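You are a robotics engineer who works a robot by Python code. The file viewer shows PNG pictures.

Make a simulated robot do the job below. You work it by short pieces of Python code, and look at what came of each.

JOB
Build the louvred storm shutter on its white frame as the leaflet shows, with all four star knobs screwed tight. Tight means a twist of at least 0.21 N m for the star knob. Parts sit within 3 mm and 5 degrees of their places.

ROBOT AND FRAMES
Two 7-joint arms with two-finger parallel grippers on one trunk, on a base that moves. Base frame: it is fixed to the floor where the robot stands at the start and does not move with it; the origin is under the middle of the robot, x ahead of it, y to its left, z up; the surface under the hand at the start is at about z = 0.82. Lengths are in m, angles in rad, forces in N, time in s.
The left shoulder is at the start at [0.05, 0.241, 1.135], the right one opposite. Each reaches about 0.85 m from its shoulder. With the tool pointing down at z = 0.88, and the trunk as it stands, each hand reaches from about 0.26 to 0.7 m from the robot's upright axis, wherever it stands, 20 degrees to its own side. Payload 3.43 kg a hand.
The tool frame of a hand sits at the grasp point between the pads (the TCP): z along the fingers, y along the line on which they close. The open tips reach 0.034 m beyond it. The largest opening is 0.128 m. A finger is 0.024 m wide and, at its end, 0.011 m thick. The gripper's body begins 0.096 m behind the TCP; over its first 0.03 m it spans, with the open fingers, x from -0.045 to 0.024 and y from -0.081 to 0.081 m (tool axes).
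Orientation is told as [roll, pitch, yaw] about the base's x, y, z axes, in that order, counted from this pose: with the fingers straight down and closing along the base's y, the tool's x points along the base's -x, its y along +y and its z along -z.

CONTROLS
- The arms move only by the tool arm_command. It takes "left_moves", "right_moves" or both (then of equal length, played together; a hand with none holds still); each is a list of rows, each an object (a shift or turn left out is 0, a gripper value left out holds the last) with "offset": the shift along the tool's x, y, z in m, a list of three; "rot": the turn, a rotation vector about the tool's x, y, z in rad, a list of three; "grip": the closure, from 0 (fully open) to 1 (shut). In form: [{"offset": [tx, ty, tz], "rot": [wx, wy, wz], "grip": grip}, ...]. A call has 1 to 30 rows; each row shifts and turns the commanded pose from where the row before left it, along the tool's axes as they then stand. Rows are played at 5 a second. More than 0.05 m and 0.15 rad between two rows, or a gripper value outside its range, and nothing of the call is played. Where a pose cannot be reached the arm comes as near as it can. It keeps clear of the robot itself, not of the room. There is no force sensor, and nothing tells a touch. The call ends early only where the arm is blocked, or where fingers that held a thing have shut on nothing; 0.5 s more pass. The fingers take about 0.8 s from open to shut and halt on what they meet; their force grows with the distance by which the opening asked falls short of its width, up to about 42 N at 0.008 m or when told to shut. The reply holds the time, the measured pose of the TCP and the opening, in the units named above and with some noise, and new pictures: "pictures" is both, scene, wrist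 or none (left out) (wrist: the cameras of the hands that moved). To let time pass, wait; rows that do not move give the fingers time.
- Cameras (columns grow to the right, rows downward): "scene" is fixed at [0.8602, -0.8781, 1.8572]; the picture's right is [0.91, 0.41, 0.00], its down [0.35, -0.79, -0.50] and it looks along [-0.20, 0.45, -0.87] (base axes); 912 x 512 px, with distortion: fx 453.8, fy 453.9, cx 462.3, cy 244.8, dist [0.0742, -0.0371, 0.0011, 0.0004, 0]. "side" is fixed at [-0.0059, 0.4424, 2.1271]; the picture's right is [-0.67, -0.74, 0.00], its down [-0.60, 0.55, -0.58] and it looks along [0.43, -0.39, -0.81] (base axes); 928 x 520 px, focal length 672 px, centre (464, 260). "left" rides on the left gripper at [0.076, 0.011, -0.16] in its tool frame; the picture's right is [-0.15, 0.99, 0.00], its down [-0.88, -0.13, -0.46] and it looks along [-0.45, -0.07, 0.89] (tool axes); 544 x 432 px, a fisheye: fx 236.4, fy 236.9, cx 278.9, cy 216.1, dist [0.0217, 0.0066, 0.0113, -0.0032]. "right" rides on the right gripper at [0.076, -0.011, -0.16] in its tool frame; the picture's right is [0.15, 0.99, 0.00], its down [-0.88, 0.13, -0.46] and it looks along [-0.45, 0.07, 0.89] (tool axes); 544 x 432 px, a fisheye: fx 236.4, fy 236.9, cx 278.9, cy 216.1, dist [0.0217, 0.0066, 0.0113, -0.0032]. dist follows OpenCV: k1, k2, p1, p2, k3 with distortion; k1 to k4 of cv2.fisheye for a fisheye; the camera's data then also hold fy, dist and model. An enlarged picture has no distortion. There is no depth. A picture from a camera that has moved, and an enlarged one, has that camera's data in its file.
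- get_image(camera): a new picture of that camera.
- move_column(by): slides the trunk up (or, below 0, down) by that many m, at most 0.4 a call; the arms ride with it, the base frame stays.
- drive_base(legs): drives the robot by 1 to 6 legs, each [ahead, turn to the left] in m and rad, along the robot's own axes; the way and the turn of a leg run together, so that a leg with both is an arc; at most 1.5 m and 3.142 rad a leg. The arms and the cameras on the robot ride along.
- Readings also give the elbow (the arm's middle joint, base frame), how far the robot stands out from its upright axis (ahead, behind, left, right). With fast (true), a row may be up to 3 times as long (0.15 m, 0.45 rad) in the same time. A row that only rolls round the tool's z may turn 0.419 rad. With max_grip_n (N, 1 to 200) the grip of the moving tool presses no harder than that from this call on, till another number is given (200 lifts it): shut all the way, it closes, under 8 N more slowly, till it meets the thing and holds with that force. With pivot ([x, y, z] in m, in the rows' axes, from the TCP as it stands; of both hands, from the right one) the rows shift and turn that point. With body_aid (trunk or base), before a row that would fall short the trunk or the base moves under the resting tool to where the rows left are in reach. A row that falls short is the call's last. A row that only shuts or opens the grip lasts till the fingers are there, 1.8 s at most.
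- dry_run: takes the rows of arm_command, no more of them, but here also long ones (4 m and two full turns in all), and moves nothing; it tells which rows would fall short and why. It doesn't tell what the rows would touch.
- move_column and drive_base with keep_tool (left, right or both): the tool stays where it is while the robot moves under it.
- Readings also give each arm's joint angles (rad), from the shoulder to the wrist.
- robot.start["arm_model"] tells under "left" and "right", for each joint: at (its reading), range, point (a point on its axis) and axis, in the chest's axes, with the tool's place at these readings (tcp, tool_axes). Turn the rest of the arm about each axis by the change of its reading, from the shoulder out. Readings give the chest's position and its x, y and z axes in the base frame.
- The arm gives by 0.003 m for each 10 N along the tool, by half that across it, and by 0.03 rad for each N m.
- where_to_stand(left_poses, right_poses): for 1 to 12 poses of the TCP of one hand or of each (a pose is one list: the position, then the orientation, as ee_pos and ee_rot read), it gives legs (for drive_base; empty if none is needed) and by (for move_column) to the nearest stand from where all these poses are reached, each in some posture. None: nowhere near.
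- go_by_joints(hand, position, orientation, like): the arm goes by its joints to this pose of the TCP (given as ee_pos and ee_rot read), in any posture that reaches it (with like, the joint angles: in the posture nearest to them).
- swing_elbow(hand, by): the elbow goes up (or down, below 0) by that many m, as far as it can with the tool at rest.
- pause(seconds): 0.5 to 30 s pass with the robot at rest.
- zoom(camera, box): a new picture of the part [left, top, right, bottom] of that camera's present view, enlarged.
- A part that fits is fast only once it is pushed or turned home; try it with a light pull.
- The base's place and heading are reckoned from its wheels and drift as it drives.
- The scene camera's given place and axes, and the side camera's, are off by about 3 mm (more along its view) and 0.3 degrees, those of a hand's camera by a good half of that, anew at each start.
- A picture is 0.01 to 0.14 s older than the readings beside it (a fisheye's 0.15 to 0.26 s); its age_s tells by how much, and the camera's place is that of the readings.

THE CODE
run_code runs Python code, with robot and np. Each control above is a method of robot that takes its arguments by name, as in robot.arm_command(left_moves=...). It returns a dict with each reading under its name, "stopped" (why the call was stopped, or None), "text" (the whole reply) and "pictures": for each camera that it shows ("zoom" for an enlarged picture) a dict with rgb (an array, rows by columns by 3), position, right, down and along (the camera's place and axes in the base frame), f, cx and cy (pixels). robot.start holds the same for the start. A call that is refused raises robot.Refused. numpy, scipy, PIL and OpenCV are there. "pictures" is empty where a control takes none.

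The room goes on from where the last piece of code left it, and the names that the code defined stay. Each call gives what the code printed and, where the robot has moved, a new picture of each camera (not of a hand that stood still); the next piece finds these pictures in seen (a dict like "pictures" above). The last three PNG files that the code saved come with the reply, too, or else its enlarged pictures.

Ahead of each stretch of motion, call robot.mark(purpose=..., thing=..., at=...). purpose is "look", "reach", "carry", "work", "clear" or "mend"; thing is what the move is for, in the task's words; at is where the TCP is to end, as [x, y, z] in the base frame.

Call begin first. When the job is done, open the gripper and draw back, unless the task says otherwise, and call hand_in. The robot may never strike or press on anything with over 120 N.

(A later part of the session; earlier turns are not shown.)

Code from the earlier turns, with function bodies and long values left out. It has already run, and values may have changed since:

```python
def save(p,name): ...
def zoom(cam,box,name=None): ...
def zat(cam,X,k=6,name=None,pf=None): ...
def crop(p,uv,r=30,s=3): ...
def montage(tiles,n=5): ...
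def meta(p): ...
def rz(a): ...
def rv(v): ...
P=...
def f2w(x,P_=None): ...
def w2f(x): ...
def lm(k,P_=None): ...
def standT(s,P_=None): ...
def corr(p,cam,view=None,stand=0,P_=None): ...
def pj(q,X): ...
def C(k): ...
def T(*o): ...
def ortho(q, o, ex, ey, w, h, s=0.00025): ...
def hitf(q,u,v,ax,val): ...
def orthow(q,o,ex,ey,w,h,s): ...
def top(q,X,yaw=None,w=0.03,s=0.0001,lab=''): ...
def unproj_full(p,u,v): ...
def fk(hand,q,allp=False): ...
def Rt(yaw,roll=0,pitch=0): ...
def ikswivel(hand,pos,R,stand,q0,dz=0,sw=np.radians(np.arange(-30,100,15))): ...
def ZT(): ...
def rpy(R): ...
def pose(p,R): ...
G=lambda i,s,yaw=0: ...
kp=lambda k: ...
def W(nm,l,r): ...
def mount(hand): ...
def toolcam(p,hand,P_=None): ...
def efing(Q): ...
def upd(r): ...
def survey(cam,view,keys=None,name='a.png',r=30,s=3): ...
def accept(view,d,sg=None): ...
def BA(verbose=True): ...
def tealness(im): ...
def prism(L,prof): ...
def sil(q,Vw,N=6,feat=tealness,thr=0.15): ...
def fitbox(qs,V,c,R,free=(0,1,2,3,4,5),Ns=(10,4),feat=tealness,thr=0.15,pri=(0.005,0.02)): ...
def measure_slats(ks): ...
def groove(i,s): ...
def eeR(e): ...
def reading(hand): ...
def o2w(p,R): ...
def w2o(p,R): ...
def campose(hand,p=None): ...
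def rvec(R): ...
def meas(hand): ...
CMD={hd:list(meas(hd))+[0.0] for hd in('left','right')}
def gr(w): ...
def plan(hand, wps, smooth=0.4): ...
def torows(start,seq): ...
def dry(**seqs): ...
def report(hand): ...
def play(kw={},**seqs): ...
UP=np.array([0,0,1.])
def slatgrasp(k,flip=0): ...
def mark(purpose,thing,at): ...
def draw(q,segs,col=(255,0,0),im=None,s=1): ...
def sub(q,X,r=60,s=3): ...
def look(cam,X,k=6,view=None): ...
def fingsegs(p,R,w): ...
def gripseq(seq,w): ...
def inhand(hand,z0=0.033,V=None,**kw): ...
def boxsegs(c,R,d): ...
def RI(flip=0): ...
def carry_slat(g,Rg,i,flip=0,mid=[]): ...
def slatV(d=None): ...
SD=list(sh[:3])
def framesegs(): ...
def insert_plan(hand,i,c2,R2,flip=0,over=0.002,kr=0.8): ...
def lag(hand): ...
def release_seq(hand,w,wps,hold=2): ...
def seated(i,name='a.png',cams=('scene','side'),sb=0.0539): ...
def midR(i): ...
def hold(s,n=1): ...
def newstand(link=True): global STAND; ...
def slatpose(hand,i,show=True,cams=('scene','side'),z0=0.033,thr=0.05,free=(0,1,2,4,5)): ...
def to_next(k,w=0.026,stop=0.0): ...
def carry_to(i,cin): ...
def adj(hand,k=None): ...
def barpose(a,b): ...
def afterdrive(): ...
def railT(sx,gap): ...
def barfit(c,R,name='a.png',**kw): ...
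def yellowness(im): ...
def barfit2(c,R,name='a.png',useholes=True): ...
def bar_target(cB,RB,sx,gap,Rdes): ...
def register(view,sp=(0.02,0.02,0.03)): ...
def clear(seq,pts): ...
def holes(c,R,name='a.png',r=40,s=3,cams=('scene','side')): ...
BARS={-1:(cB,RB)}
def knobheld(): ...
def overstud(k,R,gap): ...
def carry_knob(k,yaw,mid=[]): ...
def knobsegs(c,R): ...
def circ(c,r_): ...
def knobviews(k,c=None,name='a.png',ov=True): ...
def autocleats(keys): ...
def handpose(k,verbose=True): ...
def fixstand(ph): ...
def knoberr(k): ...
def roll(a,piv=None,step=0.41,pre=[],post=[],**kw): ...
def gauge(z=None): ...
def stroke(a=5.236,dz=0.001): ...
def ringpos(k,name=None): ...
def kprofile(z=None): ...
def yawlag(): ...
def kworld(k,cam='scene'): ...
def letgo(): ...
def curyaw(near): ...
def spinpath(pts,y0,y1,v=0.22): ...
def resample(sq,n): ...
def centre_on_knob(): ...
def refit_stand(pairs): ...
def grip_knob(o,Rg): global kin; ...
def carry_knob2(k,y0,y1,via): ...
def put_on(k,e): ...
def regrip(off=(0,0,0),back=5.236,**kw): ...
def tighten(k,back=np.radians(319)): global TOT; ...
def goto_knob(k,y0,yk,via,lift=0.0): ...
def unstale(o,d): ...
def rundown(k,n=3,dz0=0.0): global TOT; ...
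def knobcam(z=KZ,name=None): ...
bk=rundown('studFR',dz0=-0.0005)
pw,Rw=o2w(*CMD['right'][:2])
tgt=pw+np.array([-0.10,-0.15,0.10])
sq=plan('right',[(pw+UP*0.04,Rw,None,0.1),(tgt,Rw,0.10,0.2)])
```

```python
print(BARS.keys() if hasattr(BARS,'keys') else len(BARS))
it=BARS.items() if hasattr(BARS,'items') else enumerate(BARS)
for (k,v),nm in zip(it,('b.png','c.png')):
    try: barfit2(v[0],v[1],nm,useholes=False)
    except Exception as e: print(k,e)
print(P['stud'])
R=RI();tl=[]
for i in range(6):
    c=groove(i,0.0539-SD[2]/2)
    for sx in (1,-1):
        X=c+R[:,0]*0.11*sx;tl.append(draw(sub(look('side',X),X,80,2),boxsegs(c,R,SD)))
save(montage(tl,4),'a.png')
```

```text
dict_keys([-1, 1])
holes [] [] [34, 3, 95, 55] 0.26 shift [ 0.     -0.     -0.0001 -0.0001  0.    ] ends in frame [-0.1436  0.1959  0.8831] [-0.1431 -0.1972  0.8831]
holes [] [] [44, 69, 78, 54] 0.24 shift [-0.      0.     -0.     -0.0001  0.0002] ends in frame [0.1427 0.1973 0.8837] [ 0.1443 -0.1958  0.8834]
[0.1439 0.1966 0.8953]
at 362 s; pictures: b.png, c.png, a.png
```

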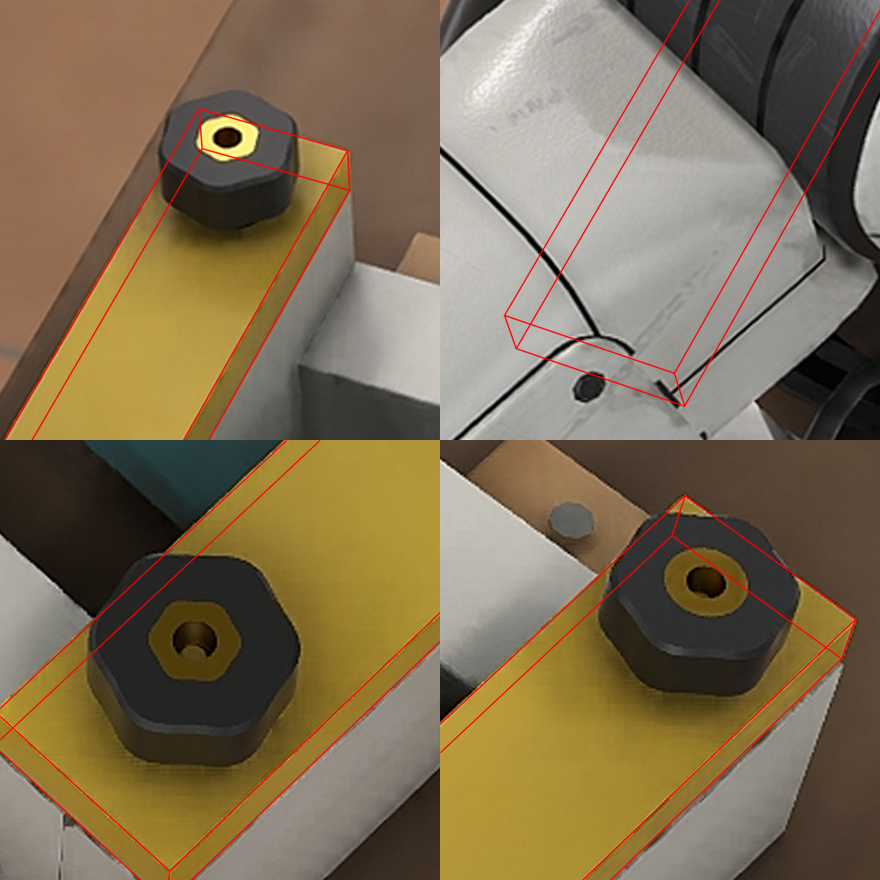

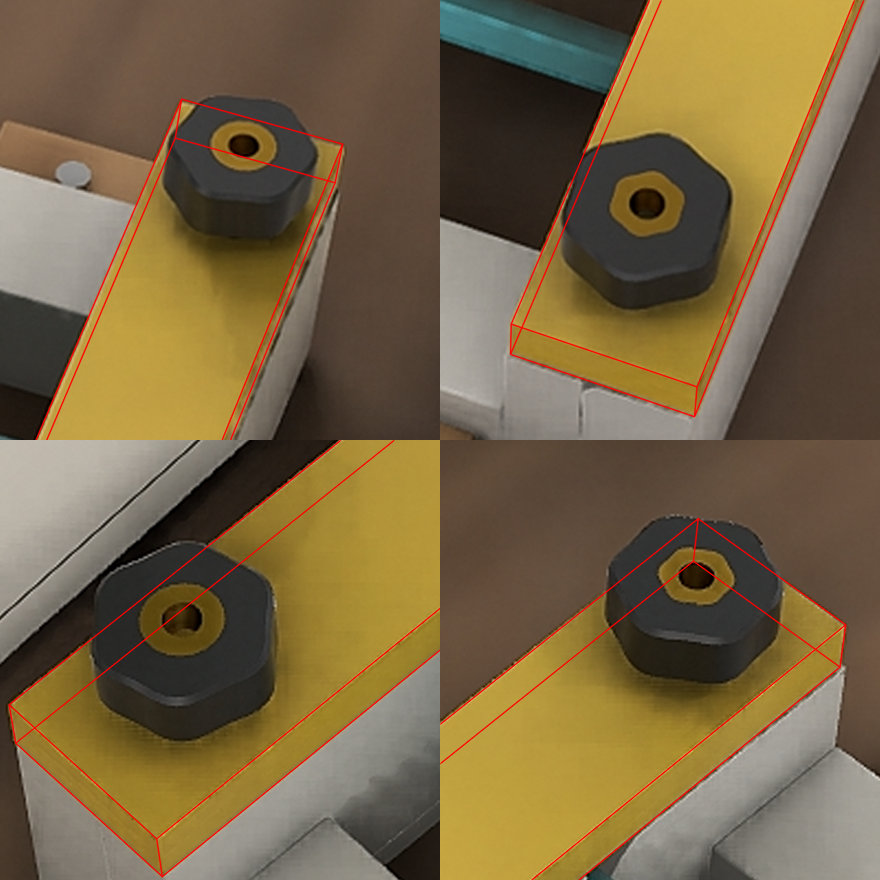

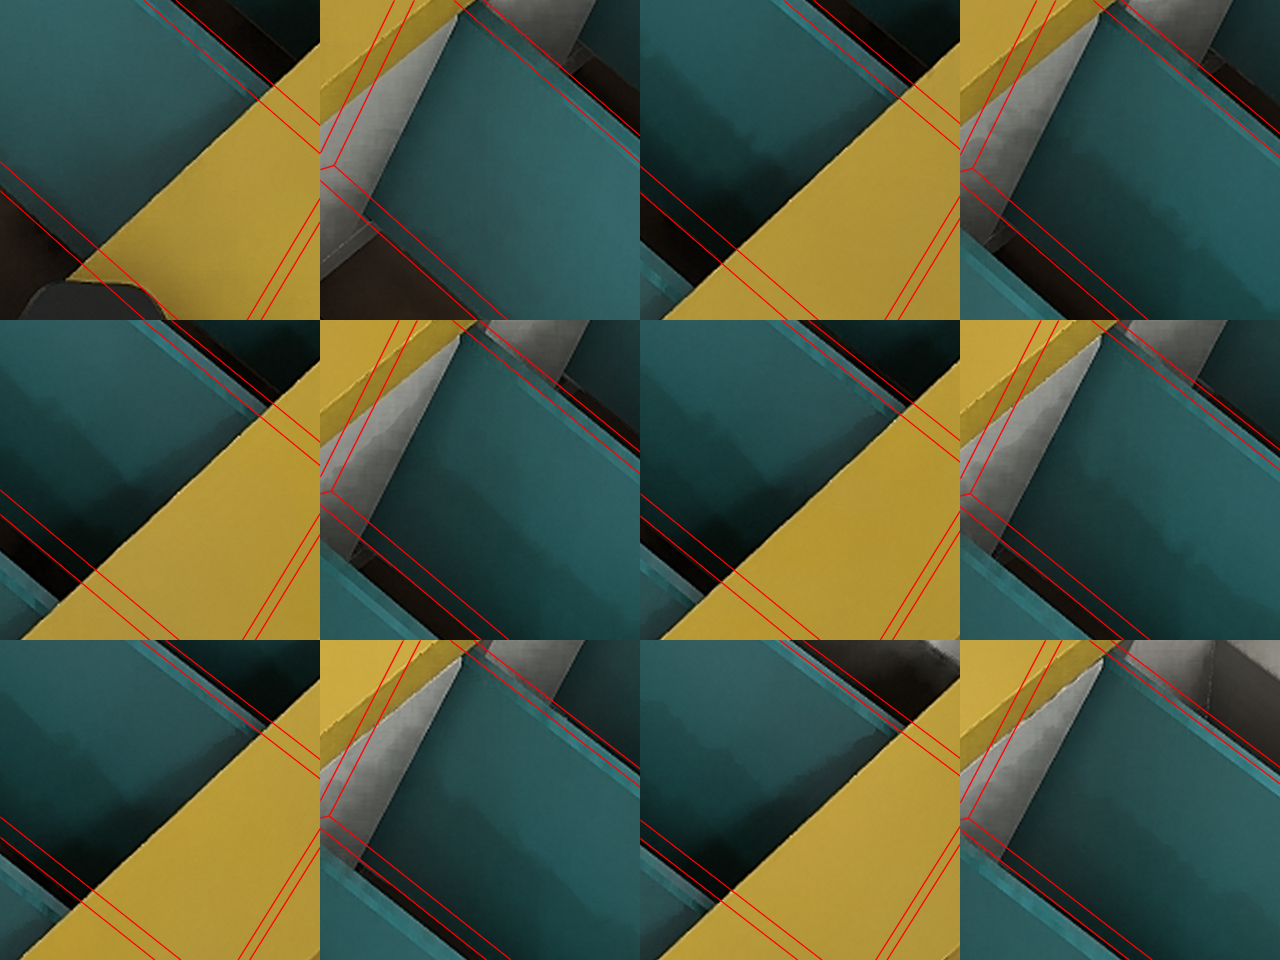

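```python
print(SD)
R=RI();tl=[]
for i in range(6):
    c=groove(i,0.0539-SD[2]/2)
    for sx in (1,-1):
        X=c+R[:,0]*0.11*sx;tl.append(draw(sub(look('scene',X),X,80,2),boxsegs(c,R,SD)))
save(montage(tl,4),'a.png')
```

```text
[np.float64(0.27931344922066587), np.float64(0.006857480720888864), np.float64(0.05022349106913001)]
at 362 s; pictures: a.png
```

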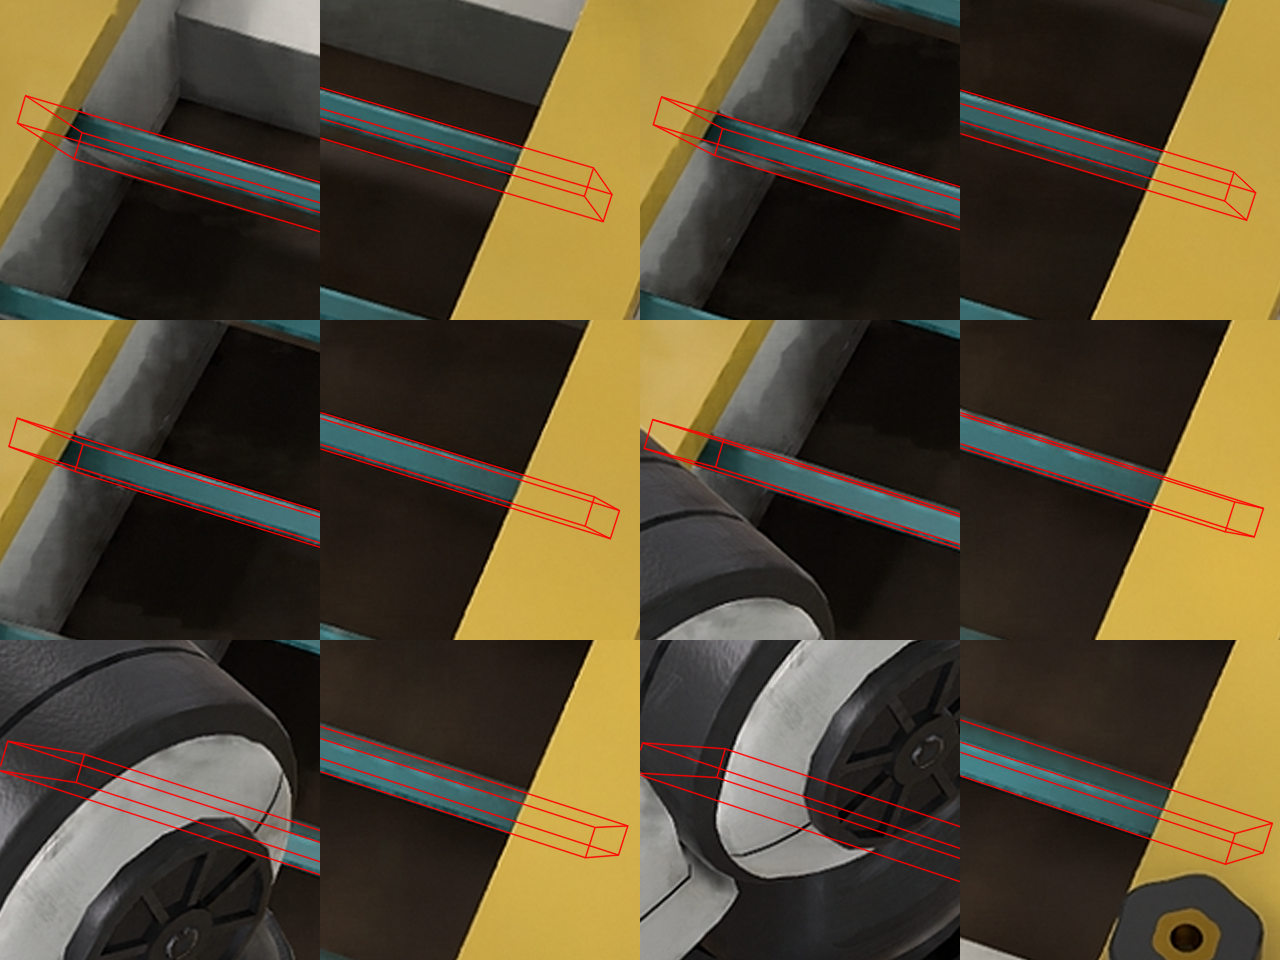

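Request:
hand_in()

```text
Handed in.
```

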